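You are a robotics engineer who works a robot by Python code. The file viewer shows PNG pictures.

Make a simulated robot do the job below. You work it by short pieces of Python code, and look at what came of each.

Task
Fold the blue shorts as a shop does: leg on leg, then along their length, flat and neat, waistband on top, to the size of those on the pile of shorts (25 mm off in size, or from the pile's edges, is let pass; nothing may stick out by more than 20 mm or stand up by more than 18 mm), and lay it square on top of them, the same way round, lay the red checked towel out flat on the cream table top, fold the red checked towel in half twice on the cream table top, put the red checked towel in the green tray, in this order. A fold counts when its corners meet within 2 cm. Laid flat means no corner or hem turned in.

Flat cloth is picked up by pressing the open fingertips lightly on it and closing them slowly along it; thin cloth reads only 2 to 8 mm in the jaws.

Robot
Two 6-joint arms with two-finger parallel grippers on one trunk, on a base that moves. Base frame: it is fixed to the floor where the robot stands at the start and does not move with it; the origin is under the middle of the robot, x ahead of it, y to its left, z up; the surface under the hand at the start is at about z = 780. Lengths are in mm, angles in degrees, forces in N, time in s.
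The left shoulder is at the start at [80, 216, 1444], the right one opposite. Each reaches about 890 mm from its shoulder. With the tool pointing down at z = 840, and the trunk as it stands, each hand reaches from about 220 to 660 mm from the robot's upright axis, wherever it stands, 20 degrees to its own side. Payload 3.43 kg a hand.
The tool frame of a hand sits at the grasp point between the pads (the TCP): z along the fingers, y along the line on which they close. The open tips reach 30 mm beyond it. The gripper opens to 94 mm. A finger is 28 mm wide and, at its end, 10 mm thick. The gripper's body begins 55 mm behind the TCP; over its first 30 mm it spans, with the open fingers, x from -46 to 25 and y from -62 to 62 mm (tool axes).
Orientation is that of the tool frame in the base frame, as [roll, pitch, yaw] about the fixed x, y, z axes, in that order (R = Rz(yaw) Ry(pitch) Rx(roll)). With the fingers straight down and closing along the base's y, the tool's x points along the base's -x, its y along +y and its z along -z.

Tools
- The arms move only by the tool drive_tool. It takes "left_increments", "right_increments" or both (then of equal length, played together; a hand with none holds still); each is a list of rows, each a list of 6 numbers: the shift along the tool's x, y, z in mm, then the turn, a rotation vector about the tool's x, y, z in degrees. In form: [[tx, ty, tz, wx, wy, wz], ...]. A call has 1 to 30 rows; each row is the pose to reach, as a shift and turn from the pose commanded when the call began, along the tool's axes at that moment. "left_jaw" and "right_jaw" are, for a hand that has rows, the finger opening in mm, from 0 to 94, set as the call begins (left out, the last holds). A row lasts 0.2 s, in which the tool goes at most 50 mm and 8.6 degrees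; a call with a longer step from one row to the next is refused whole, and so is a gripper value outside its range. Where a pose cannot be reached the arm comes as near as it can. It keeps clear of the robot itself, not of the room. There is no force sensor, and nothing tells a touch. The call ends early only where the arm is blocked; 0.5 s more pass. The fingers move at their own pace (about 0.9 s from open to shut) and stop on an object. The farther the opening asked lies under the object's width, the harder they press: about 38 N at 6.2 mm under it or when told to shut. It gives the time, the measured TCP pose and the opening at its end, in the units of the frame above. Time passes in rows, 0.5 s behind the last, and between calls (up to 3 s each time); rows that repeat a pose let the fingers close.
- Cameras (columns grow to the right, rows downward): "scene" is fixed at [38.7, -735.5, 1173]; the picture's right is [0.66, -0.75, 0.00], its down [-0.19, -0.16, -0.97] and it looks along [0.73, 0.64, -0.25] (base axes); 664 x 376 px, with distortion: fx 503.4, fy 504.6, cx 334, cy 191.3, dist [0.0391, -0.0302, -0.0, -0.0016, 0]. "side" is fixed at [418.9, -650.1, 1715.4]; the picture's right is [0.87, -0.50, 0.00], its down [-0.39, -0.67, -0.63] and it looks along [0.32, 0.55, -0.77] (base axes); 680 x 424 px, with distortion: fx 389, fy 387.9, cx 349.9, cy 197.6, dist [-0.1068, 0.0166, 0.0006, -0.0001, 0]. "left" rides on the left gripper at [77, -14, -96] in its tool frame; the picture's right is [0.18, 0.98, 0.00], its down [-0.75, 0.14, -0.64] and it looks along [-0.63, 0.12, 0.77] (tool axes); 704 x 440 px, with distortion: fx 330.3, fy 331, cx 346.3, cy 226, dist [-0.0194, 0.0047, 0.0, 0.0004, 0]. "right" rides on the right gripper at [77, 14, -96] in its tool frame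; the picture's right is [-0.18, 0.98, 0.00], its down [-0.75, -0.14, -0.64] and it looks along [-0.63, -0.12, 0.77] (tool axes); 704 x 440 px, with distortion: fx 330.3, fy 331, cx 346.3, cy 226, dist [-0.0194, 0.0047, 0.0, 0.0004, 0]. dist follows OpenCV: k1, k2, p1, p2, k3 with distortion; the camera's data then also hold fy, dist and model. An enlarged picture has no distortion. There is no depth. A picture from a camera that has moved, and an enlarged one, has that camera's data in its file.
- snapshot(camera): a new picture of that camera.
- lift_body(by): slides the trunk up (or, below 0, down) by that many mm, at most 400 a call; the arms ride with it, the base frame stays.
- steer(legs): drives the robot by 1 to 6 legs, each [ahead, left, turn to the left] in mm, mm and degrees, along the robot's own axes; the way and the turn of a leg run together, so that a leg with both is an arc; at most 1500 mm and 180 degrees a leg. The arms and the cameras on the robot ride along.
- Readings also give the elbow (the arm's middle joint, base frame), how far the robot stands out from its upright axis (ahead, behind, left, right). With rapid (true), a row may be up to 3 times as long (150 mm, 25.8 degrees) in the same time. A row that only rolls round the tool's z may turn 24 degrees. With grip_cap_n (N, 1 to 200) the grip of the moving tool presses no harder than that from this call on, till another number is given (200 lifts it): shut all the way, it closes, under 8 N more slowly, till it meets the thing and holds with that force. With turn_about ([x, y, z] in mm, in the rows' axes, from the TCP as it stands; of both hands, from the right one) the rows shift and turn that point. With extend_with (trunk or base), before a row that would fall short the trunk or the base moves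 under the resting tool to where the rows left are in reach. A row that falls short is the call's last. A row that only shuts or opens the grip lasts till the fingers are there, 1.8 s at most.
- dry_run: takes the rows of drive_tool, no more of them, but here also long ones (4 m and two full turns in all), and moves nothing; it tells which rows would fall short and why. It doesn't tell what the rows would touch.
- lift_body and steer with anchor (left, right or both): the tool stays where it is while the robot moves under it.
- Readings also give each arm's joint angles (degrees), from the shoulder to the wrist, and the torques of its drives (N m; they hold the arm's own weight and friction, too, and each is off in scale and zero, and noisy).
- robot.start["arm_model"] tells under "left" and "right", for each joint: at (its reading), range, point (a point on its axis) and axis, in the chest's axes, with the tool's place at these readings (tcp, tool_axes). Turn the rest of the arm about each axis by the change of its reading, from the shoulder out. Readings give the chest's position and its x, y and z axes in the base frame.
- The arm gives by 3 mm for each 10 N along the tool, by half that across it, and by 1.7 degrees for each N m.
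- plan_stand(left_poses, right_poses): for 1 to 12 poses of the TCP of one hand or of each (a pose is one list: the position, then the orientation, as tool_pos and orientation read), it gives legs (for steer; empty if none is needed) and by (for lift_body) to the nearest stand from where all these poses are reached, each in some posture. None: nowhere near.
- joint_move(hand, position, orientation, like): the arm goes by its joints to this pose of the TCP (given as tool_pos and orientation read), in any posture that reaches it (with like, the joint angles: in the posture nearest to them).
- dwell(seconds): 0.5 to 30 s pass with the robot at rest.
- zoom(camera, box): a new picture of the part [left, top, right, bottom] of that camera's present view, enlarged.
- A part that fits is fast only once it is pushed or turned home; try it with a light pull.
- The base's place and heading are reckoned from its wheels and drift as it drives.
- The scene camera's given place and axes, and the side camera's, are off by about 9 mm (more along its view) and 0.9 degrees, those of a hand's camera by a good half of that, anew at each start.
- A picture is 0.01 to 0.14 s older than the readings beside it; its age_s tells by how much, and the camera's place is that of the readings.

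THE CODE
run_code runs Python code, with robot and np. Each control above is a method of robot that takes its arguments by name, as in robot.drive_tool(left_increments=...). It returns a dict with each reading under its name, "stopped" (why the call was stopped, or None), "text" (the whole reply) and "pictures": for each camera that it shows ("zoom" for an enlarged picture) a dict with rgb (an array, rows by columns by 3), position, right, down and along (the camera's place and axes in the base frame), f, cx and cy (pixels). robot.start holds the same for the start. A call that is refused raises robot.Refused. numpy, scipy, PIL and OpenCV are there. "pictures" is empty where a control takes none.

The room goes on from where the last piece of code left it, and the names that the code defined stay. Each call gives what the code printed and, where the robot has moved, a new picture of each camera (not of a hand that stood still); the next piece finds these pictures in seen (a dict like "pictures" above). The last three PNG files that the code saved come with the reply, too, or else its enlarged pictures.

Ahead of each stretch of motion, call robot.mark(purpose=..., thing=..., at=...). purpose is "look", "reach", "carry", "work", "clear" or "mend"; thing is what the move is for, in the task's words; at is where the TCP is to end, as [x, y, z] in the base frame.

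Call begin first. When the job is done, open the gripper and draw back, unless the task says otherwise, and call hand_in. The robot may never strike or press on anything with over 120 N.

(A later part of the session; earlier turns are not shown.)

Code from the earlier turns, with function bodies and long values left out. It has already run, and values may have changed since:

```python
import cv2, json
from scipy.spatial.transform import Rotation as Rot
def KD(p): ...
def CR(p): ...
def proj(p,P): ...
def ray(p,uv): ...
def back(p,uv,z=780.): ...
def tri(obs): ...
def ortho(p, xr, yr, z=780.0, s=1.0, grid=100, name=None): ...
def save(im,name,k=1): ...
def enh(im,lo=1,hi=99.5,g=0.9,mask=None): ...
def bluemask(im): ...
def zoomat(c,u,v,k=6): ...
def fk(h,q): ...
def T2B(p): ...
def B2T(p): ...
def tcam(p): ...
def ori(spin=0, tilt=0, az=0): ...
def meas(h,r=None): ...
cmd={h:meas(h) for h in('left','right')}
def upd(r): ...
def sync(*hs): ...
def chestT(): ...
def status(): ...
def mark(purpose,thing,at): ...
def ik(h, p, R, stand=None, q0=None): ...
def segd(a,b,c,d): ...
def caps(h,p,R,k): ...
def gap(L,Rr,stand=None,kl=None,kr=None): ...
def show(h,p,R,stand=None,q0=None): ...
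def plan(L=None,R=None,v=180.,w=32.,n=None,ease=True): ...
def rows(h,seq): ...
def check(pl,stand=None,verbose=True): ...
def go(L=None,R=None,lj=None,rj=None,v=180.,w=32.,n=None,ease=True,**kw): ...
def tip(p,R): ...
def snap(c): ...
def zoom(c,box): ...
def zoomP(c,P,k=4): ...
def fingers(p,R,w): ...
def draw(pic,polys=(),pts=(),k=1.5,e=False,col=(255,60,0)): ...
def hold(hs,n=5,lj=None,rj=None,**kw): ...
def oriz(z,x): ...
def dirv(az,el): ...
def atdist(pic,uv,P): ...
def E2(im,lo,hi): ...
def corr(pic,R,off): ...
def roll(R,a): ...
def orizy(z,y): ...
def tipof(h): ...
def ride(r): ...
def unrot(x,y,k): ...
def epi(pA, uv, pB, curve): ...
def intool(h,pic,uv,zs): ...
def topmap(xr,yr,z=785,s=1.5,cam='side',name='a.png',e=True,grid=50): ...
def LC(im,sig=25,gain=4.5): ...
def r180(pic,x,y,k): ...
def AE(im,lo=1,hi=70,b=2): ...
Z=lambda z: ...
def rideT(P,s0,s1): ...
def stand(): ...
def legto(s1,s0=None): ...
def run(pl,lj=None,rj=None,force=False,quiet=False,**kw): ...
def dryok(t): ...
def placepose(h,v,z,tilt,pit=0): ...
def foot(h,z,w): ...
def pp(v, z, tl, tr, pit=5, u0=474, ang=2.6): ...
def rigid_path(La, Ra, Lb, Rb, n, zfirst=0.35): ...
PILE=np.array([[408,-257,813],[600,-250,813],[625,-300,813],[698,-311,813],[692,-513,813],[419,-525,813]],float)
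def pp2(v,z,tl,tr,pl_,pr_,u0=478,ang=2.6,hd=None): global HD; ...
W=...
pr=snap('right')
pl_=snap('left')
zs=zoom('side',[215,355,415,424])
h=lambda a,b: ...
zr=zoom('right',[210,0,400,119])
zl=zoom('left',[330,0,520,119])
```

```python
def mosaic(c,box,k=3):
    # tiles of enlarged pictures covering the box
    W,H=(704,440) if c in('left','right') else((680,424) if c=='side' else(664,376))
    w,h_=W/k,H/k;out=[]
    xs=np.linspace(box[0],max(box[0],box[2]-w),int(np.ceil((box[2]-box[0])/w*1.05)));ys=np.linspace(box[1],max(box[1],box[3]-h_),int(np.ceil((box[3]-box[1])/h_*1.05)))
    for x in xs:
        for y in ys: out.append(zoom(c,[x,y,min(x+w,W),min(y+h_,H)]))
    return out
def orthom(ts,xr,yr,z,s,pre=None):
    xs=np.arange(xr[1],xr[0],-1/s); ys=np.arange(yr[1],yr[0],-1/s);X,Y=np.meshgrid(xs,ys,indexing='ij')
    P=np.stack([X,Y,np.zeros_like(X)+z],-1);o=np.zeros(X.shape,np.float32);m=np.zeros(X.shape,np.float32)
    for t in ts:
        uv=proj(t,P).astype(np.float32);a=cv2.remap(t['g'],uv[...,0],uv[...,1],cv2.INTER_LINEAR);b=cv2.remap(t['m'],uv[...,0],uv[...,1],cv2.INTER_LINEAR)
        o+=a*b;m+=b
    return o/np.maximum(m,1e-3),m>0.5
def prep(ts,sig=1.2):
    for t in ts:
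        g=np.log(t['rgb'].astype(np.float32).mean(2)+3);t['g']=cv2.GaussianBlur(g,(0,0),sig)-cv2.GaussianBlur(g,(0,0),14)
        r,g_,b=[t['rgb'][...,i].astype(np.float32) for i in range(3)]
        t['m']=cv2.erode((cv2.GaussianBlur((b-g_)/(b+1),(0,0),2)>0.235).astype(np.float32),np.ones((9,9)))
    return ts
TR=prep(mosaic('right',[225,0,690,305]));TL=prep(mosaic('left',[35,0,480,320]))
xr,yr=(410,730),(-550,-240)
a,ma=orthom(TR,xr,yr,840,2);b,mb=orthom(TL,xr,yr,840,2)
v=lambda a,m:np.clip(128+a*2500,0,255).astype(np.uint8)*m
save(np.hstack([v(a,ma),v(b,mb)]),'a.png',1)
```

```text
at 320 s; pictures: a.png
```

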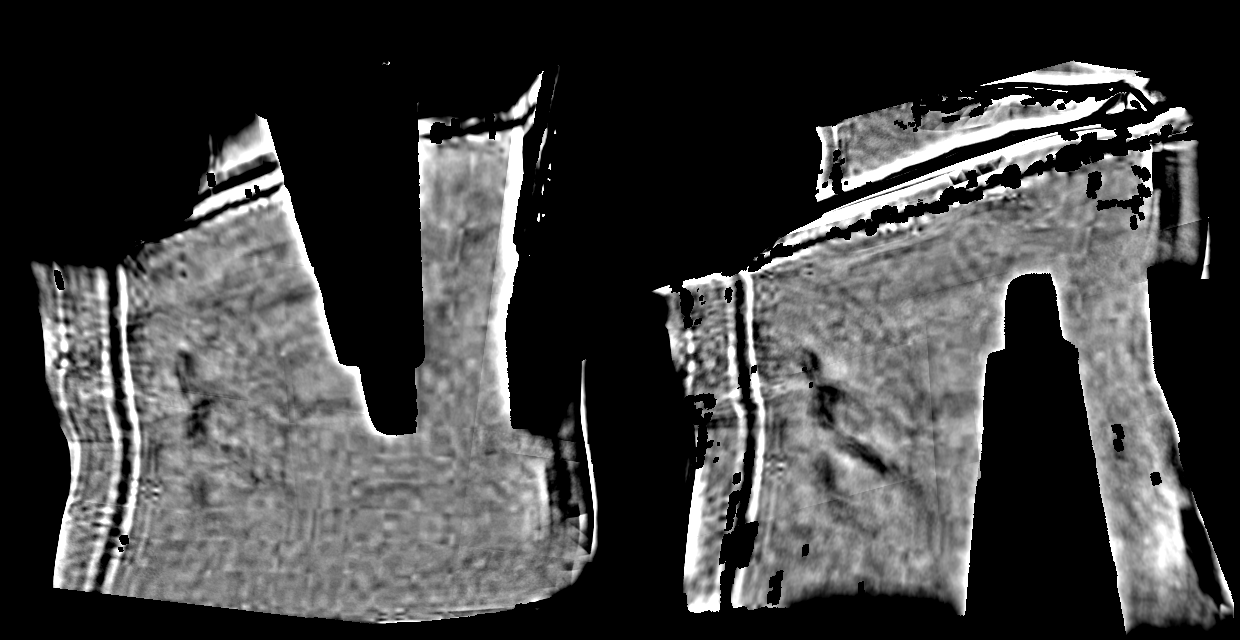

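```python
def sweep(TA,TB,xr,yr,zs_,s=1.5,win=14,dvs=(-4,-2,0,2,4),clip=0.03):
    best=None;S=[]
    for z in zs_:
        a,ma=orthom(TA,xr,yr,z,s);b,mb=orthom(TB,xr,yr,z,s)
        a=np.clip(a,-clip,clip);b=np.clip(b,-clip,clip);row=[]
        for dv in dvs:
            k=int(round(dv*s));b2=np.roll(b,k,1);m=(ma&np.roll(mb,k,1)).astype(np.float32)
            G=lambda x:cv2.GaussianBlur(x,(0,0),win*s/1.5)
            w=G(m)+1e-6;am=G(a*m)/w;bm=G(b2*m)/w
            c=(G(a*b2*m)/w-am*bm)/np.sqrt(np.maximum(G(a*a*m)/w-am*am,1e-9)*np.maximum(G(b2*b2*m)/w-bm*bm,1e-9));row.append(np.where(w>0.3,c,0))
        S.append(row)
    return np.array(S)
zs_=np.arange(818,870,1.5);S=sweep(TR,TL,xr,yr,zs_,dvs=(-6,-4,-2,0,2,4,6))
print([round(float(S[:,i].max(0).mean()),3) for i in range(7)])
Sm=S.max(1);Zm=zs_[Sm.argmax(0)];C=Sm.max(0)
print('     '+' '.join('%7d'%v_ for v_ in range(-260,-541,-20)))
for u in range(690,419,-20):
    print(u,' '.join(('%3d(%2d)'%(Zm[int((xr[1]-u)*1.5),int((yr[1]-v_)*1.5)],100*C[int((xr[1]-u)*1.5),int((yr[1]-v_)*1.5)]) if C[int((xr[1]-u)*1.5),int((yr[1]-v_)*1.5)]>0.3 else '      .') for v_ in range(-260,-541,-20)))
```

```text
[0.192, 0.243, 0.2, 0.143, 0.121, 0.111, 0.112]
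        -260    -280    -300    -320    -340    -360    -380    -400    -420    -440    -460    -480    -500    -520    -540
690       .       .       .       .       .       .       .       .       .       . 821(34)       .       .       .       .
670       .       .       .       .       . 845(32)       .       .       .       . 846(33) 836(43) 846(35)       .       .
650       .       .       .       . 843(52) 845(59) 845(51)       .       .       . 833(43) 852(40) 846(65)       .       .
630       .       .       .       . 843(54) 846(57) 848(46)       .       .       . 834(33) 842(53) 845(88)       .       .
610       .       .       .       . 845(46) 852(42) 854(34)       .       .       . 839(60) 840(69) 849(79)       .       .
590       . 827(50) 827(43)       . 836(45) 836(54) 837(37) 839(41)       .       . 836(67) 837(66) 845(69)       .       .
570 843(62) 824(60) 837(68) 867(49) 836(49) 836(71) 837(67) 858(45)       .       . 854(47) 837(63) 821(43)       .       .
550 840(57) 819(62) 839(73) 839(63) 839(71) 836(47) 836(62) 837(51)       .       .       . 837(48) 819(40)       .       .
530 834(48) 818(61) 837(74) 833(58) 839(61) 839(70) 840(65) 839(66) 839(66)       .       .       . 839(37)       .       .
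510 825(50) 833(57) 831(80) 831(82) 833(53) 839(64) 840(68) 840(66) 843(46)       .       .       . 849(52) 839(50)       .
490 833(80) 833(68) 831(82) 831(74) 834(65) 836(55) 837(62) 839(50)       .       .       . 846(40) 855(68) 854(78)       .
470 833(79) 851(64) 833(69) 833(58) 834(60) 839(51) 840(55) 843(38)       .       .       . 849(32) 855(78) 857(71) 818(32)
450 836(87) 842(75) 840(58) 837(38)       . 840(43) 843(45) 845(34)       .       .       .       . 860(51)       . 818(31)
430       .       . 842(75) 840(30)       .       .       .       .       .       .       .       .       . 849(34)       .
at 320 s; pictures: none, as the robot has not moved
```

```python
mark('work','blue shorts: pat the fold flat',[462,-515,853])
Rl=ori(-176,2,0);Rr=ori(4,2,0)
pre=(cmd['left'],cmd['right'])
go(L=[tip([655,-508,880],Rl),tip([657,-509,823],Rl)],R=[tip([460,-515,882],Rr),tip([460,-516,824],Rr)],lj=8,rj=8,v=90)
pr1=snap('right');save(pr1['rgb'],'c.png',2)
go(L=[tip([655,-508,880],Rl),pre[0]],R=[tip([460,-515,882],Rr),pre[1]],v=130)
pr2=snap('right');pl2=snap('left')
save(np.vstack([np.hstack([pr['rgb'][:240,180:480],pr2['rgb'][:240,180:480]]),np.hstack([pl_['rgb'][:240,230:530],pl2['rgb'][:240,230:530]])]),'a.png',2)
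zr2=zoom('right',[210,0,400,119]);save(zr2['rgb'],'b.png',2)
```

```text
left rows 9 margin 15 (j6 row 0) Dmax 645 elbow zmin 1153 dq 5 q end [ -14.   23.    0.   52.   -2.  -73. -116.]
right rows 9 margin 12 (j6 row 0) Dmax 571 elbow zmin 1139 dq 4 q end [-28.   3.   0.  79.   1. -80. -21.]
arm gap 51 row 0
left [ 655.8 -508.6  854.6] err [-0.2  0.4  1.6] ang 0.4 w 7.5 q [-14.5, 22.8, 0.0, 51.6, -1.9, -73.4, -116.1]
right [ 458.6 -514.4  854.9] err [-0.4  1.6  0.9] ang 0.3 w 7.8 q [-27.8, 2.3, 0.0, 79.8, 0.9, -80.2, -21.5]
chest [ 200.8 -198.5 1500.5] hdg -45.1 t 322.7 stopped None
left rows 7 margin 13 (j6 row 6) Dmax 637 elbow zmin 1152 dq 7 q end [ -12.   11.    0.   91.    0. -102. -119.]
right rows 7 margin 11 (j6 row 6) Dmax 561 elbow zmin 1139 dq 5 q end [ -34.    3.    0.  100.    2. -104.  -15.]
arm gap 47 row 6
left [ 639.7 -457.1  975.3] err [0.2 0.6 0.3] ang 0.2 w 7.6 q [-12.0, 10.5, 0.0, 91.6, -0.2, -102.1, -118.8]
right [ 471.3 -469.8  975. ] err [-0.8  1.3  0. ] ang 0.2 w 7.8 q [-34.6, 3.0, 0.0, 100.9, 1.9, -104.4, -14.1]
chest [ 201.6 -198.7 1500.6] hdg -45.1 t 325.2 stopped None
at 325 s; pictures: scene, right, left, side, c.png, a.png, b.png
```

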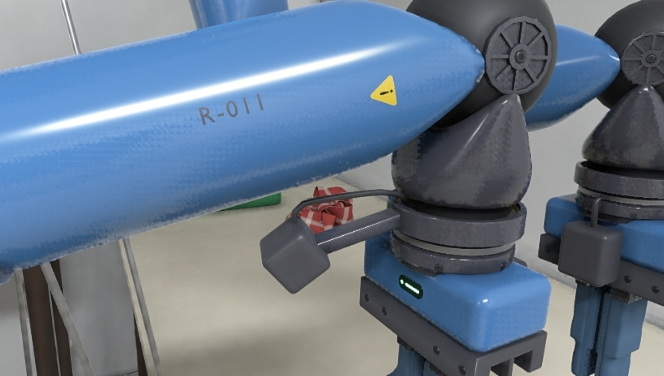

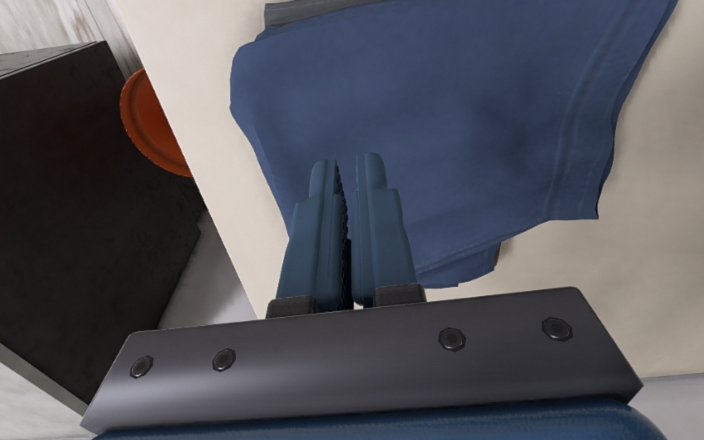

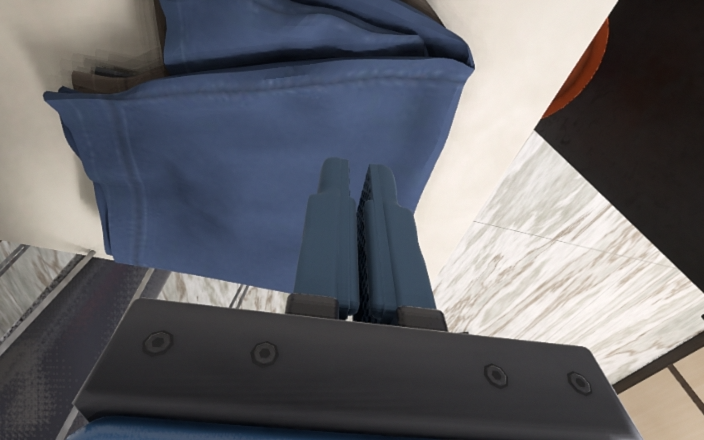

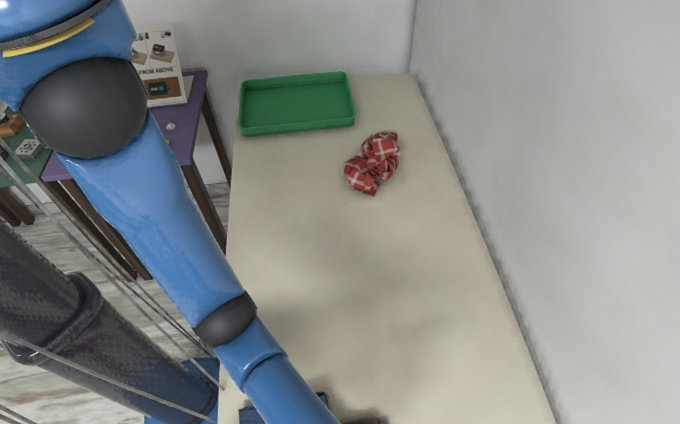

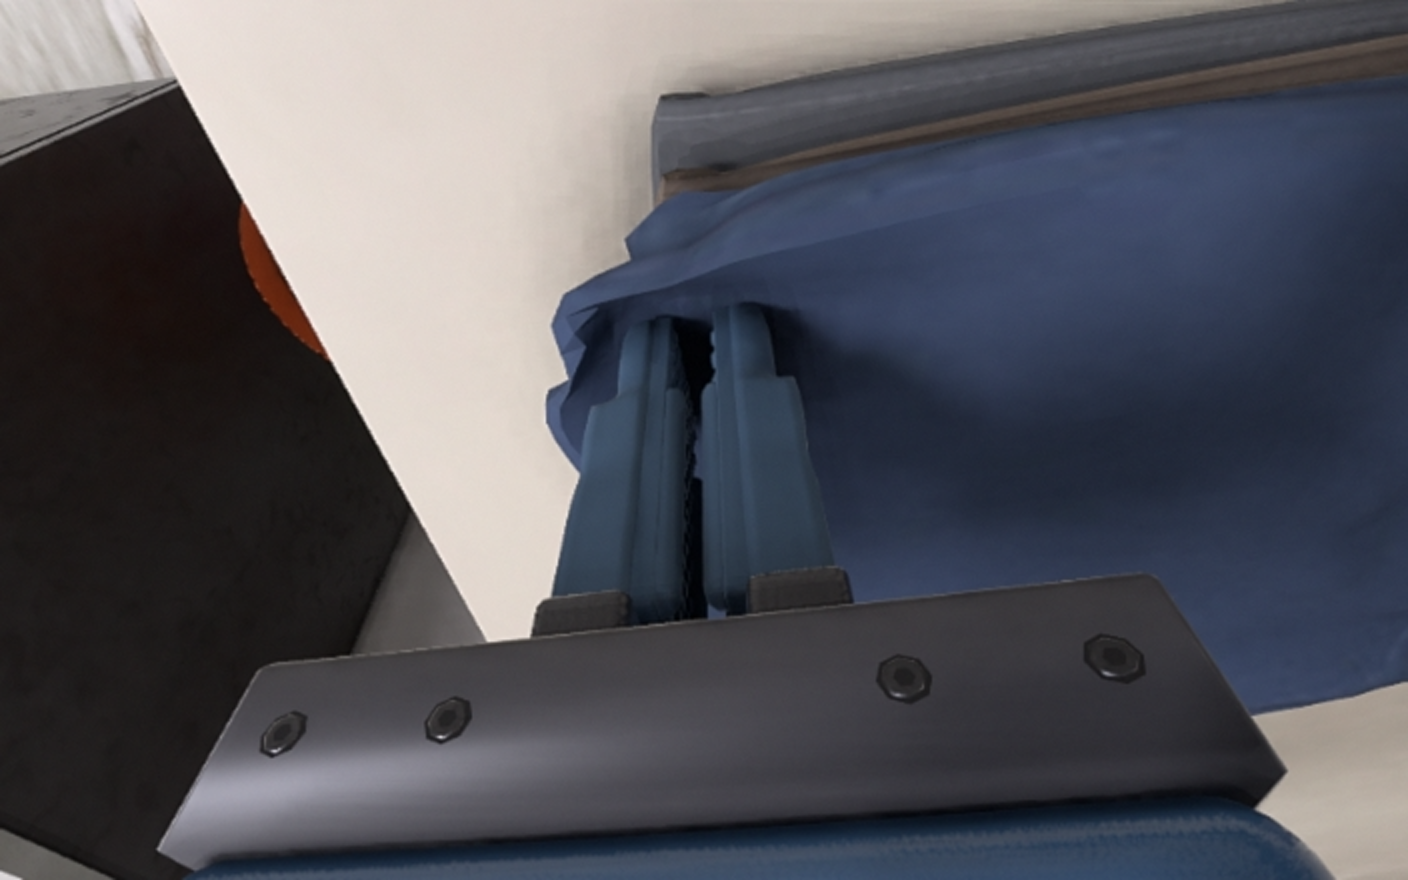

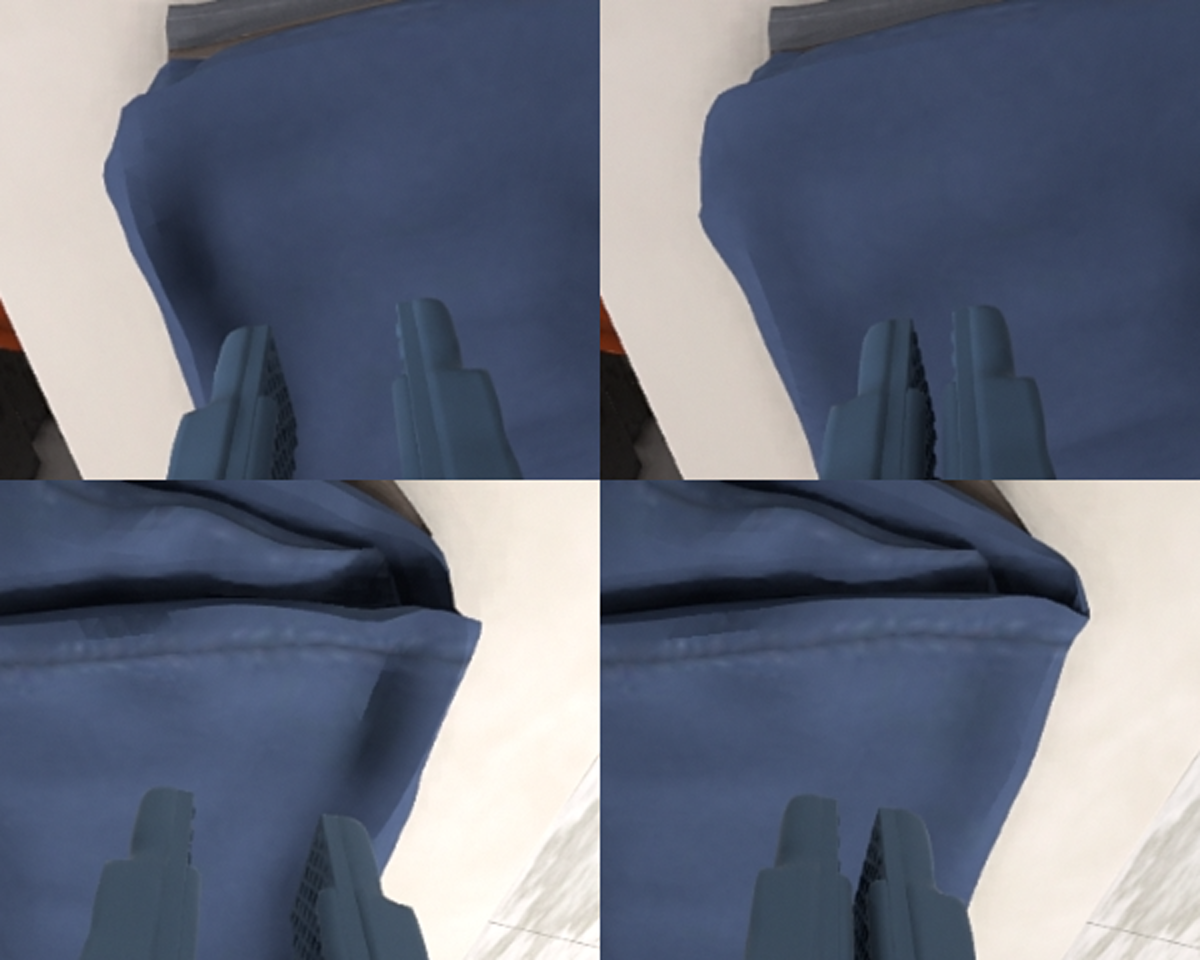

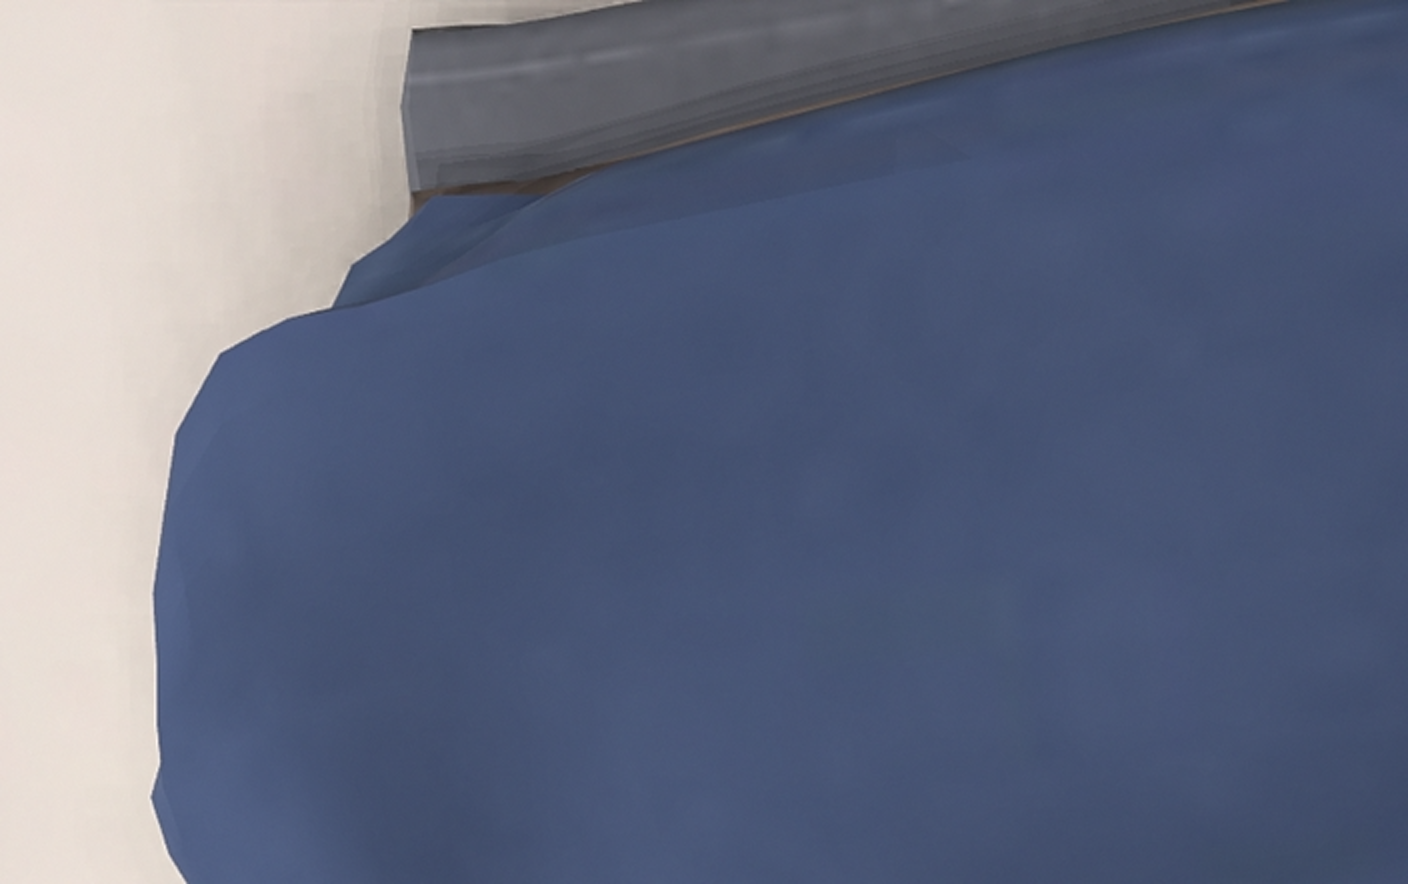

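```python
pr=pr2;pl_=pl2
for z in(825,835,845,855):
    print(z,'R',[np.round(back(pr,q,z)[:2]) for q in((240,48),(232,70),(230,108),(252,140),(270,190),(286,235))],'L',[np.round(back(pl_,q,z)[:2]) for q in((474,68),(462,85),(440,165),(415,210))])
print('pile near corner (grey top / brown)',back(pr,(265,3),780),back(pr,(265,26),800))
TR=prep(mosaic('right',[225,0,690,305]));TL=prep(mosaic('left',[35,0,480,320]))
xr,yr=(410,730),(-560,-240)
def hmap(TA,TB,zs_,dvs):
    S=sweep(TA,TB,xr,yr,zs_,dvs=dvs);print([round(float(S[:,i].max(0).mean()),3) for i in range(len(dvs))])
    Sm=S.max(1);Zm=zs_[Sm.argmax(0)];C=Sm.max(0)
    print('    '+' '.join('%7d'%v_ for v_ in range(-260,-541,-20)))
    for u in range(690,419,-20):
        i=int((xr[1]-u)*1.5)
        print(u,' '.join(('%3d(%2d)'%(Zm[i,int((yr[1]-v_)*1.5)],100*C[i,int((yr[1]-v_)*1.5)]) if C[i,int((yr[1]-v_)*1.5)]>0.35 else '      .') for v_ in range(-260,-541,-20)))
hmap(TR,TL,np.arange(822,868,1.5),(-6,-4.6,-3.3,-2))
```

```text
825 R [array([ 434., -535.]), array([ 447., -545.]), array([ 473., -555.]), array([ 500., -546.]), array([ 548., -544.]), array([ 602., -542.])] L [array([ 676., -538.]), array([ 663., -536.]), array([ 599., -548.]), array([ 549., -546.])]
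835 R [array([ 433., -532.]), array([ 445., -541.]), array([ 469., -551.]), array([ 495., -543.]), array([ 542., -541.]), array([ 593., -539.])] L [array([ 677., -534.]), array([ 665., -532.]), array([ 604., -544.]), array([ 556., -541.])]
845 R [array([ 431., -529.]), array([ 443., -538.]), array([ 466., -548.]), array([ 491., -540.]), array([ 535., -538.]), array([ 585., -536.])] L [array([ 679., -530.]), array([ 667., -528.]), array([ 608., -539.]), array([ 562., -537.])]
855 R [array([ 429., -526.]), array([ 441., -535.]), array([ 463., -544.]), array([ 487., -536.]), array([ 529., -535.]), array([ 577., -533.])] L [array([ 680., -526.]), array([ 669., -524.]), array([ 613., -535.]), array([ 569., -533.])]
pile near corner (grey top / brown) [ 414.7 -519.6  780. ] [ 426.7 -519.6  800. ]
[0.122, 0.149, 0.194, 0.223]
       -260    -280    -300    -320    -340    -360    -380    -400    -420    -440    -460    -480    -500    -520    -540
690       .       .       .       .       .       .       .       .       .       .       .       .       .       .       .
670       .       .       .       .       . 847(52) 849(60) 849(75)       .       .       .       .       .       .       .
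650       .       .       .       . 846(50) 847(63) 847(65) 847(66)       .       .       .       .       .       .       .
630       .       .       .       . 846(51) 846(58) 838(41)       .       .       .       .       .       .       .       .
610       .       .       .       . 847(49) 855(45) 850(40) 843(37)       .       .       .       .       .       .       .
590       . 858(40) 841(49)       . 838(43) 838(51) 840(54) 841(73) 841(55)       .       .       .       .       .       .
570 847(63) 822(54) 840(78) 841(59) 837(55) 838(68) 840(71) 840(74) 840(37)       .       .       .       .       .       .
550 843(62) 822(64) 840(82) 841(68) 841(70) 838(53) 838(75) 838(80) 838(42) 835(56)       .       .       .       .       .
530 834(48) 844(50) 840(75) 834(61) 838(59) 840(68) 841(67) 841(74) 840(72) 838(78)       .       .       .       .       .
510 828(54) 834(59) 832(84) 834(82) 835(63) 840(59) 841(75) 841(75) 841(71) 856(64)       .       .       .       .       .
490 834(79) 835(70) 832(82) 832(78) 835(68) 838(56) 840(69) 841(68) 841(58) 843(35)       .       .       .       .       .
470 829(80) 840(61) 835(67) 835(64) 837(61) 840(47) 843(48) 844(63) 847(40)       .       .       .       .       .       .
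450 840(88) 844(75) 843(57) 840(42)       . 843(41) 844(48) 846(42)       .       .       .       .       .       .       .
430       .       . 841(77)       .       .       .       .       .       .       .       .       .       .       .       .
at 325 s; pictures: 487_zoom.png, 488_zoom.png, 489_zoom.png
```

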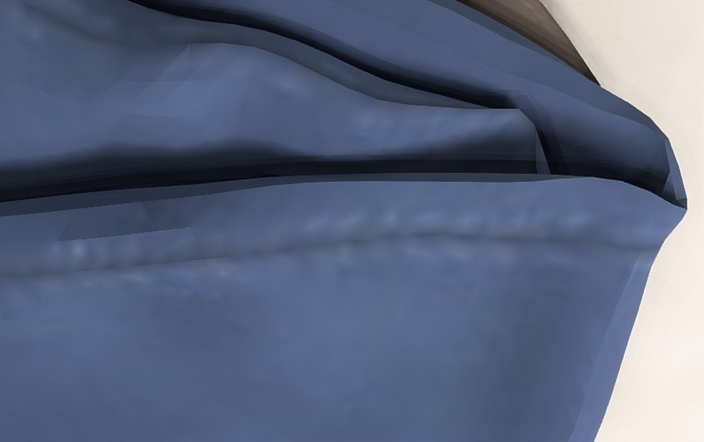

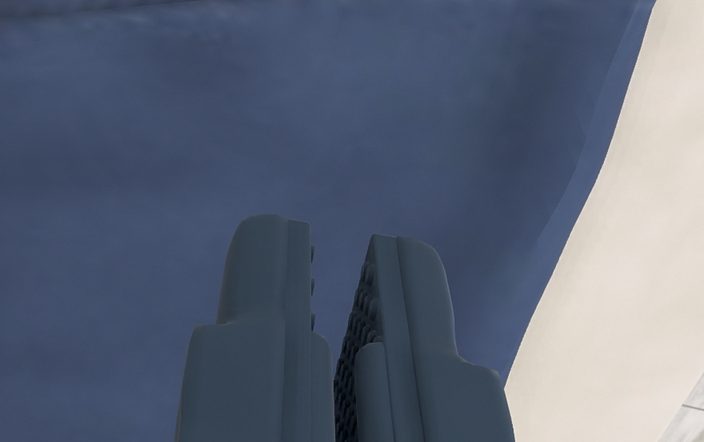

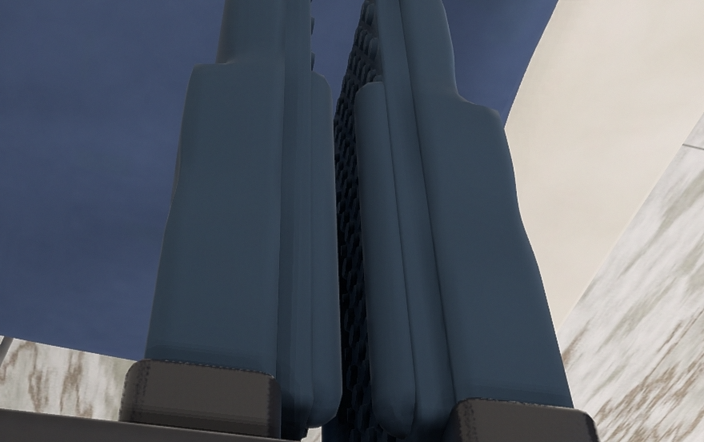

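```python
def ep(h,v,z,tv=0,tu=0,u=None,ang=2.6):
    # edge grasp, closing along u; tv: tips toward +v, tu: tips toward +u
    u=u if u is not None else(662 if h=='left' else 437)
    R=Rot.from_rotvec(np.radians([tv,-tu,0])).as_matrix()@ori(ang+(-90 if h=='left' else 90))
    return tip([u-0.045*(v+492),v+(10 if h=='left' else 0),z],R)
print(np.round(ep('right',-492,830,10,20)[1][:,2],2))
q0L=np.array([0,20,0,80,0,-90,-40.]);q0R=np.array([0,20,0,80,0,-90,-90.])
res=[]
for hd in(-30,-37,-45,-52):
 for cu in(130,160,190):
  for cv in(-200,-170,-140,-110,-80):
   for cz in(1440,1470,1500):
    sc=[];ch=[];st=(cu,cv,cz,hd)
    for (v,z,TV,TU) in((-303,1025,(-30,-15,0,15),(0,12,24)),(-495,830,(-6,0),None)):
        best={}
        for h,q0 in(('left',q0L),('right',q0R)):
            c=[]
            for tv in TV:
              for tu in (TU if TU else((0,) if h=='left' else(12,))):
                if h=='left' and tu>12: continue
                P=ep(h,v,z,tv,tu);k=ik(h,*P,st,q0);c.append((min(k['margin'],(679-k['D'])/2,k['q'][0]+53 if h=='right' else 99)-abs(tv)*0.05,(tv,tu),P,k))
            best[h]=max(c,key=lambda x:x[0])
        g=gap(best['left'][2],best['right'][2],kl=best['left'][3],kr=best['right'][3])
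        sc+=[best['left'][0],best['right'][0],g/3];ch+=[best['left'][1],best['right'][1]]
    res.append((round(float(min(sc)),1),st,np.round(sc),ch))
res.sort(key=lambda x:-x[0])
for r_ in res[:12]:print(r_)
```

```text
[ 0.3  0.2 -0.9]
(12.3, (190, -110, 1470, -52), array([13., 12., 37., 21., 32., 31.]), [(-30, 12), (15, 24), (-6, 0), (0, 12)])
(11.2, (160, -110, 1440, -45), array([16., 11., 37., 12., 33., 31.]), [(-30, 12), (15, 24), (-6, 0), (-6, 12)])
(11.1, (160, -110, 1470, -52), array([17., 11., 37., 14., 29., 31.]), [(-30, 12), (15, 24), (-6, 0), (0, 12)])
(10.8, (160, -110, 1440, -52), array([13., 11., 37., 23., 29., 31.]), [(-30, 12), (15, 24), (-6, 0), (0, 12)])
(10.8, (190, -110, 1500, -52), array([17., 12., 37., 11., 32., 31.]), [(-30, 12), (15, 24), (-6, 0), (0, 12)])
(10.5, (190, -80, 1470, -52), array([16., 14., 37., 10., 36., 31.]), [(-30, 12), (15, 24), (-6, 0), (0, 12)])
(10.4, (190, -140, 1470, -45), array([14., 10., 37., 20., 34., 31.]), [(-30, 12), (15, 24), (-6, 0), (0, 12)])
(10.1, (160, -140, 1440, -45), array([14., 10., 37., 22., 32., 31.]), [(-30, 12), (15, 24), (-6, 0), (0, 12)])
(10.1, (160, -140, 1470, -45), array([18., 10., 37., 13., 32., 31.]), [(-30, 12), (15, 24), (-6, 0), (0, 12)])
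(10.1, (130, -110, 1440, -52), array([16., 10., 37., 16., 28., 31.]), [(-30, 12), (15, 24), (-6, 0), (0, 12)])
(10.0, (190, -140, 1500, -45), array([18., 10., 37., 10., 34., 31.]), [(-30, 12), (15, 24), (-6, 0), (0, 12)])
(9.8, (130, -140, 1440, -45), array([15., 10., 37., 15., 30., 31.]), [(-30, 12), (15, 24), (-6, 0), (0, 12)])
at 325 s; pictures: none, as the robot has not moved
```

```python
mark('mend','blue shorts: fold overhangs the pile',[437,-492,862])
S6=(180,-140,1500,-46)
ride(robot.steer(legs=[legto(S6)]));status()
go(L=[ep('left',-490,882,-5,0)],R=[ep('right',-490,885,0,10)],lj=50,rj=50,v=150,w=55)
pr=snap('right');pl_=snap('left')
save(draw(pr,foot('right',840,50),k=2),'a.png');save(draw(pl_,foot('left',838,50),k=2),'b.png')
```

```text
left [ 612.6 -401.5  976.7] err [0.2 1.6 0.3] ang 0.1 w 7.6 q [-12.0, 10.5, 0.0, 91.6, -0.2, -102.1, -118.8]
right [ 443.5 -412.2  976.6] err [-1.3  1.5  0.5] ang 0.1 w 7.8 q [-34.5, 3.0, 0.0, 100.7, 1.9, -104.3, -14.2]
chest [ 178.2 -134.8 1500.2] hdg -46.0 t 326.8 stopped None
left rows 12 margin 14 (j6 row 0) Dmax 630 elbow zmin 1153 dq 8 q end [-11.  25.   0.  59.   3. -80. -31.]
right rows 12 margin 12 (j6 row 0) Dmax 521 elbow zmin 1138 dq 10 q end [ -21.   -1.    0.   94.    4.  -84. -118.]
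arm gap 51 row 0
left [ 663.3 -478.4  909.7] err [ 1.4 -1.  -2.2] ang 0.3 w 49.9 q [-10.6, 24.3, 0.0, 59.6, 2.5, -80.0, -31.1]
right [ 431.5 -490.9  911.8] err [-0.2 -0.9 -2.7] ang 0.5 w 50.2 q [-21.3, -1.3, 0.0, 93.9, 4.5, -83.7, -117.5]
chest [ 179.2 -140.8 1500.7] hdg -46.0 t 329.7 stopped None
at 330 s; pictures: scene, right, left, side, a.png, b.png
```

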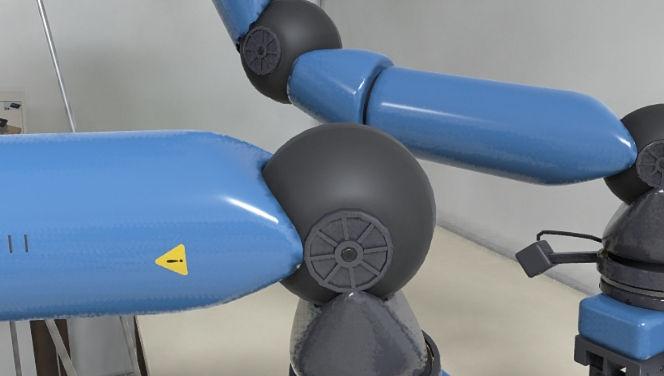

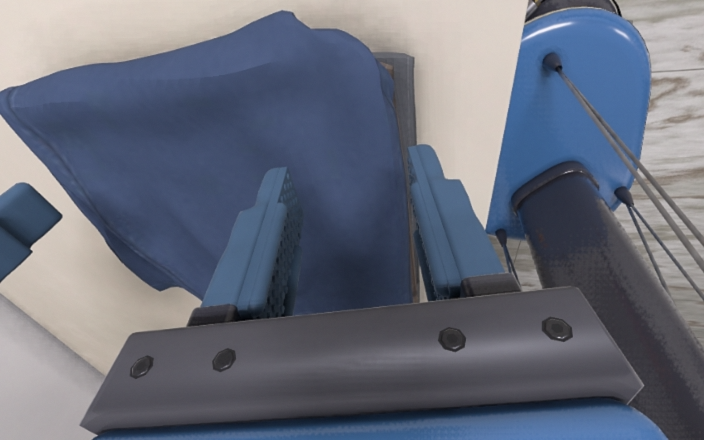

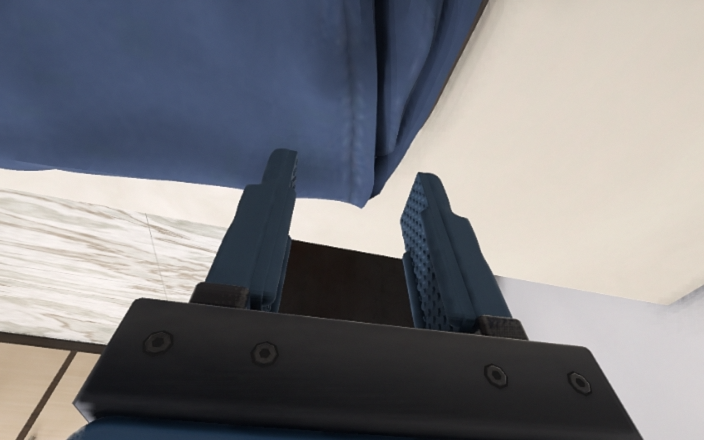

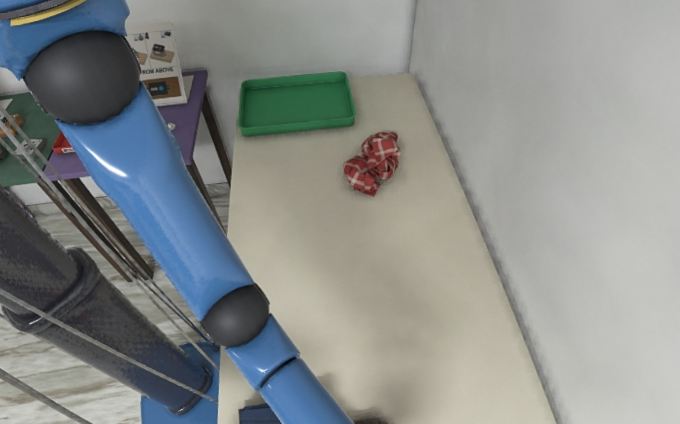

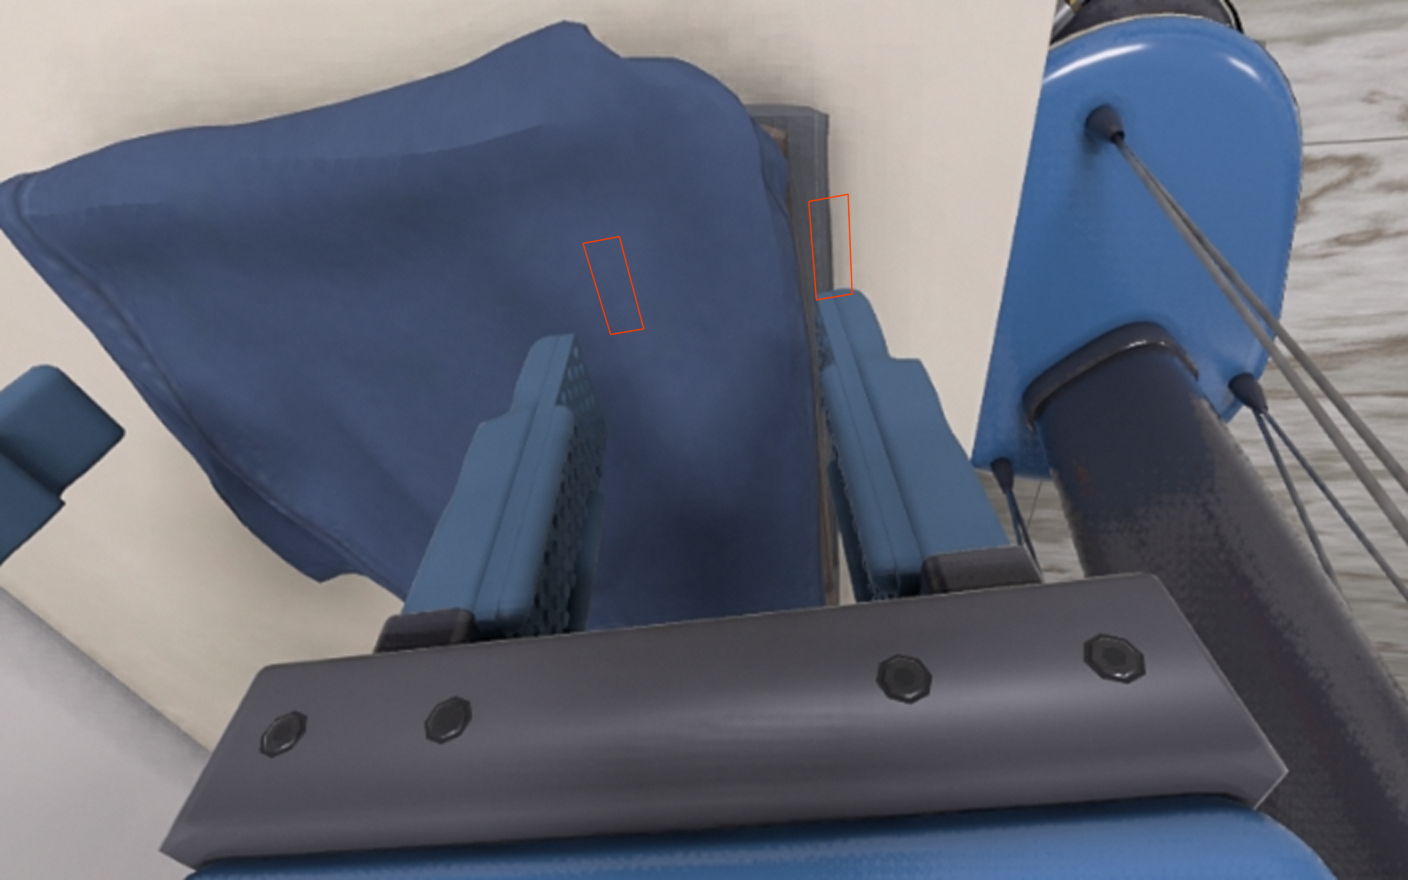

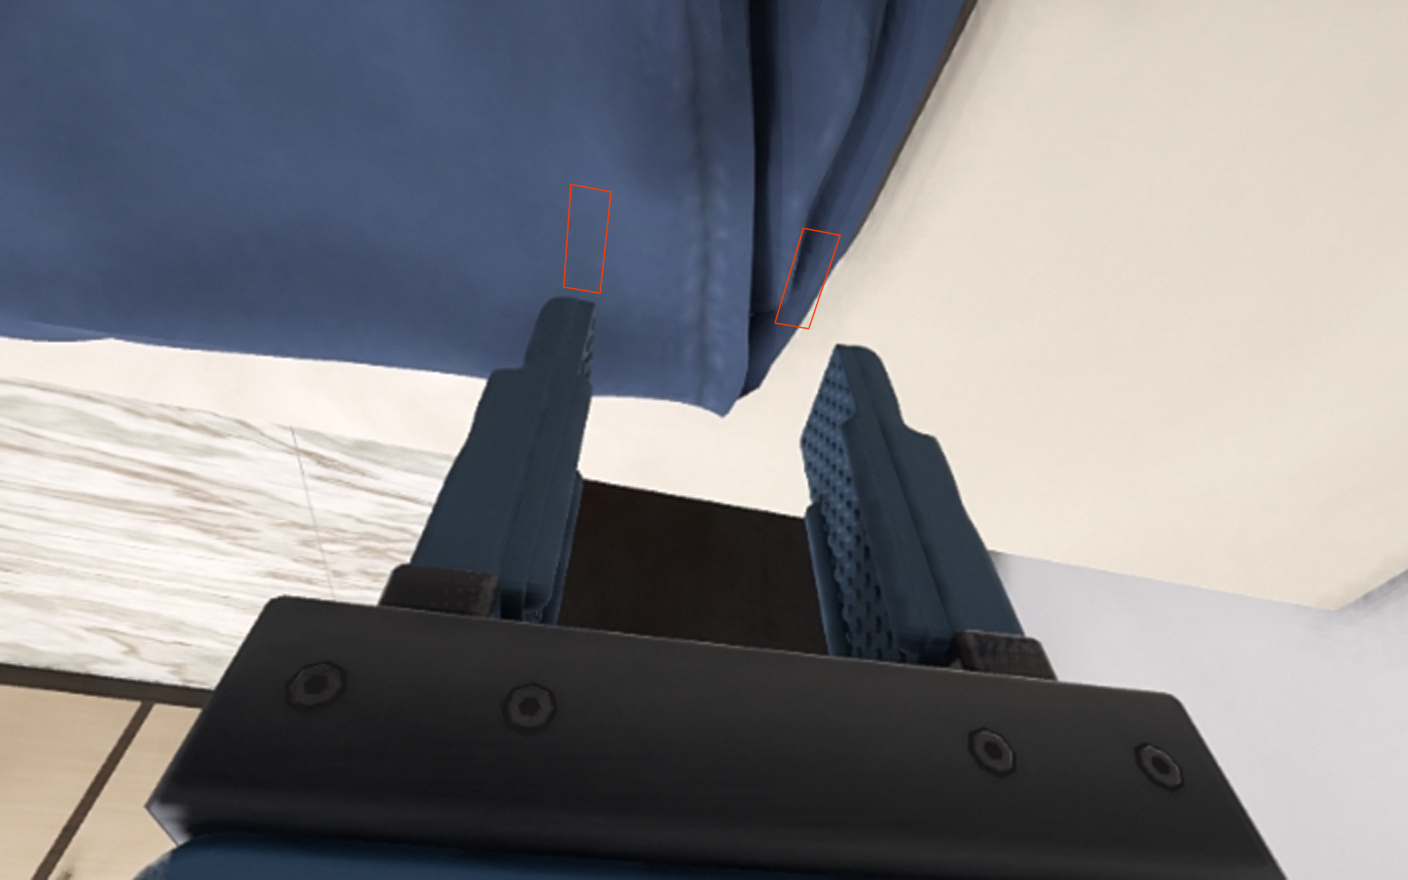

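```python
zl=zoom('left',[290,60,530,210]);save(enh(zl['rgb'],hi=99),'a.png',2)
zr=zoom('right',[290,10,530,160]);save(enh(zr['rgb'],hi=99),'b.png',2)
for z in(825,835,845):print(z,[np.round(back(pl_,q,z)[:2]) for q in((376,130),(376,157),(395,157),(402,110),(418,130),(362,207))],[np.round(back(pr,q,z)[:2]) for q in((381,75),(395,130),(402,180),(393,80))])
```

```text
825 [array([ 680., -484.]), array([ 685., -501.]), array([ 697., -498.]), array([ 691., -469.]), array([ 704., -478.]), array([ 688., -543.])] [array([ 425., -516.]), array([ 419., -485.]), array([ 416., -451.]), array([ 419., -513.])]
835 [array([ 678., -479.]), array([ 683., -495.]), array([ 694., -492.]), array([ 688., -465.]), array([ 700., -473.]), array([ 685., -534.])] [array([ 424., -519.]), array([ 418., -490.]), array([ 415., -457.]), array([ 418., -516.])]
845 [array([ 676., -474.]), array([ 681., -489.]), array([ 691., -487.]), array([ 685., -460.]), array([ 697., -468.]), array([ 683., -526.])] [array([ 422., -522.]), array([ 417., -494.]), array([ 415., -464.]), array([ 417., -519.])]
at 330 s; pictures: a.png, b.png
```

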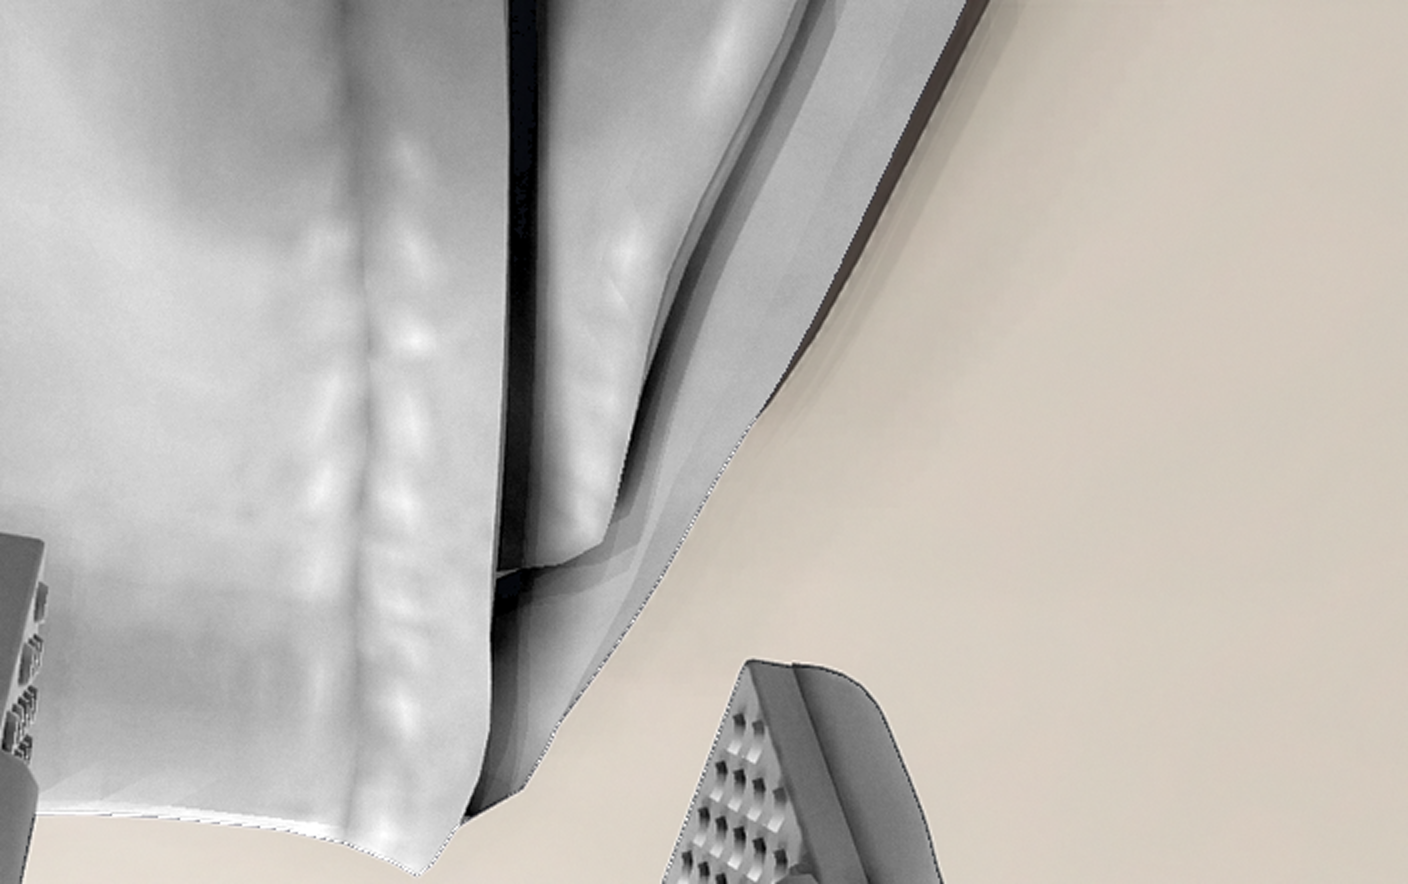

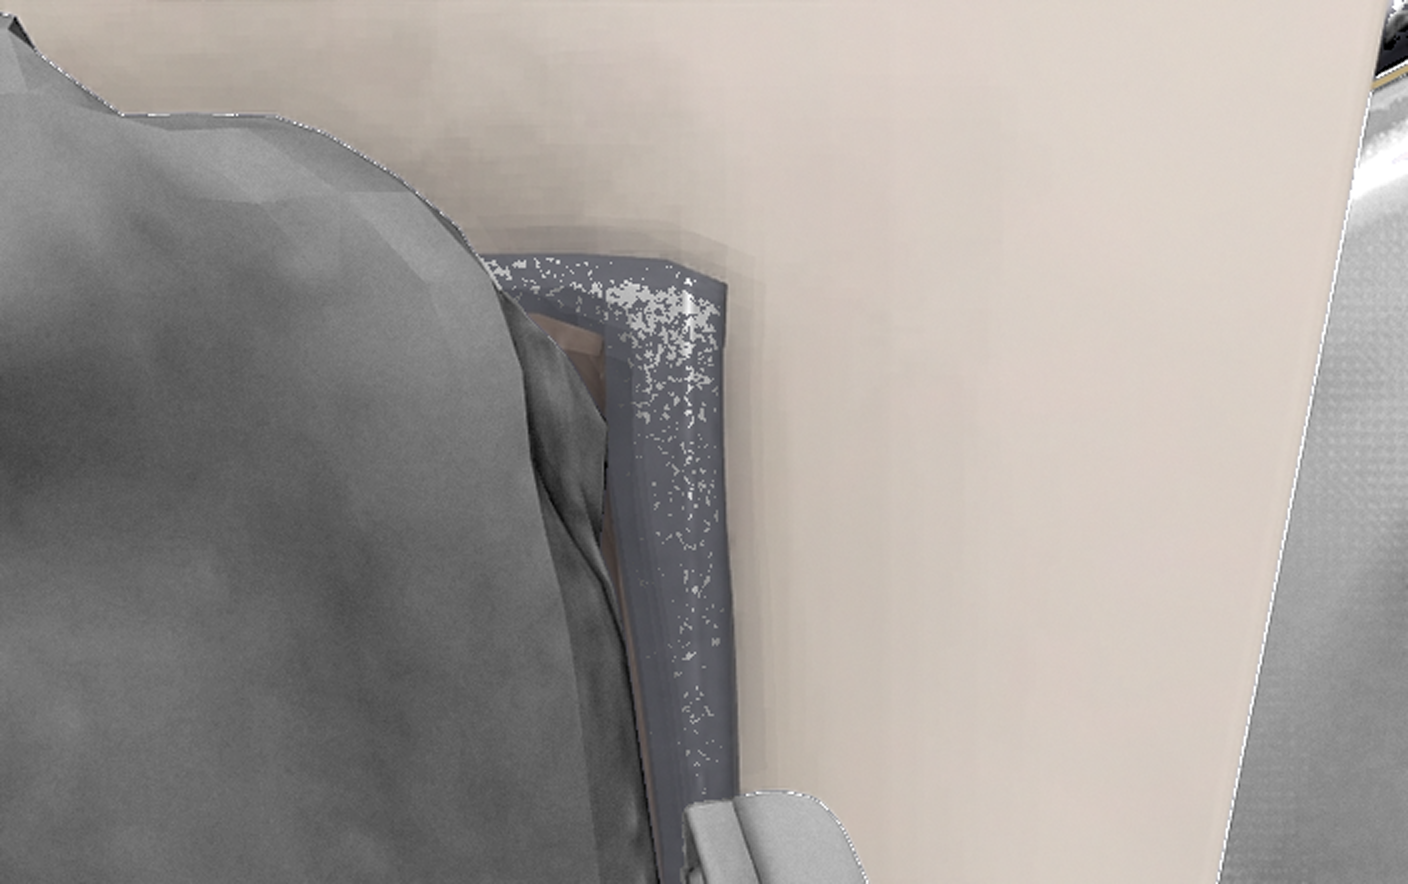

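```python
GL=ep('left',-497,828,-2,2,u=656);GR=ep('right',-494,835,0,6,u=434)
go(L=[ep('left',-497,856,-2,2,u=657),GL],R=[ep('right',-494,860,0,6,u=433),GR],lj=56,rj=48,v=70)
pl0=snap('left');pr0=snap('right')
hold(['left','right'],5,lj=0,rj=0);status()
pr=snap('right');pl_=snap('left')
save(np.hstack([enh(pl0['rgb'],hi=99)[:300,200:520],enh(pl_['rgb'],hi=99)[:300,200:520]]),'a.png',2)
save(np.hstack([enh(pr0['rgb'],hi=99)[:300,200:520],enh(pr['rgb'],hi=99)[:300,200:520]]),'b.png',2)
```

```text
left rows 5 margin 36 (j6 row 0) Dmax 666 elbow zmin 1188 dq 6 q end [-13.  31.   0.  39.  -1. -67. -28.]
right rows 5 margin 31 (j6 row 0) Dmax 563 elbow zmin 1138 dq 4 q end [ -22.    2.    0.   82.    2.  -78. -117.]
arm gap 78 row 4
left [ 655.3 -486.   856.4] err [ 0.1 -0.1 -1.6] ang 0.5 w 56.1 q [-13.1, 31.7, 0.0, 37.0, -1.0, -66.5, -27.9]
right [ 431.3 -496.   862.9] err [ 0.4 -2.  -1.9] ang 0.4 w 48.2 q [-21.7, 2.1, 0.0, 81.4, 2.7, -78.3, -117.4]
chest [ 178.9 -140.4 1500.7] hdg -46.0 t 331.2 stopped None
left [ 652.1 -486.   857.2] err [-3.  -0.  -0.8] ang 0.6 w 7.4 q [-13.2, 31.3, 0.0, 37.8, -0.4, -67.0, -28.1]
right [ 433.7 -496.8  864. ] err [ 2.7 -2.8 -0.8] ang 0.6 w 2.5 q [-21.7, 2.2, 0.0, 81.5, 3.0, -77.8, -117.4]
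chest [ 178.8 -140.6 1500.7] hdg -46.0 t 333.9 stopped None
at 334 s; pictures: scene, right, left, side, a.png, b.png
```

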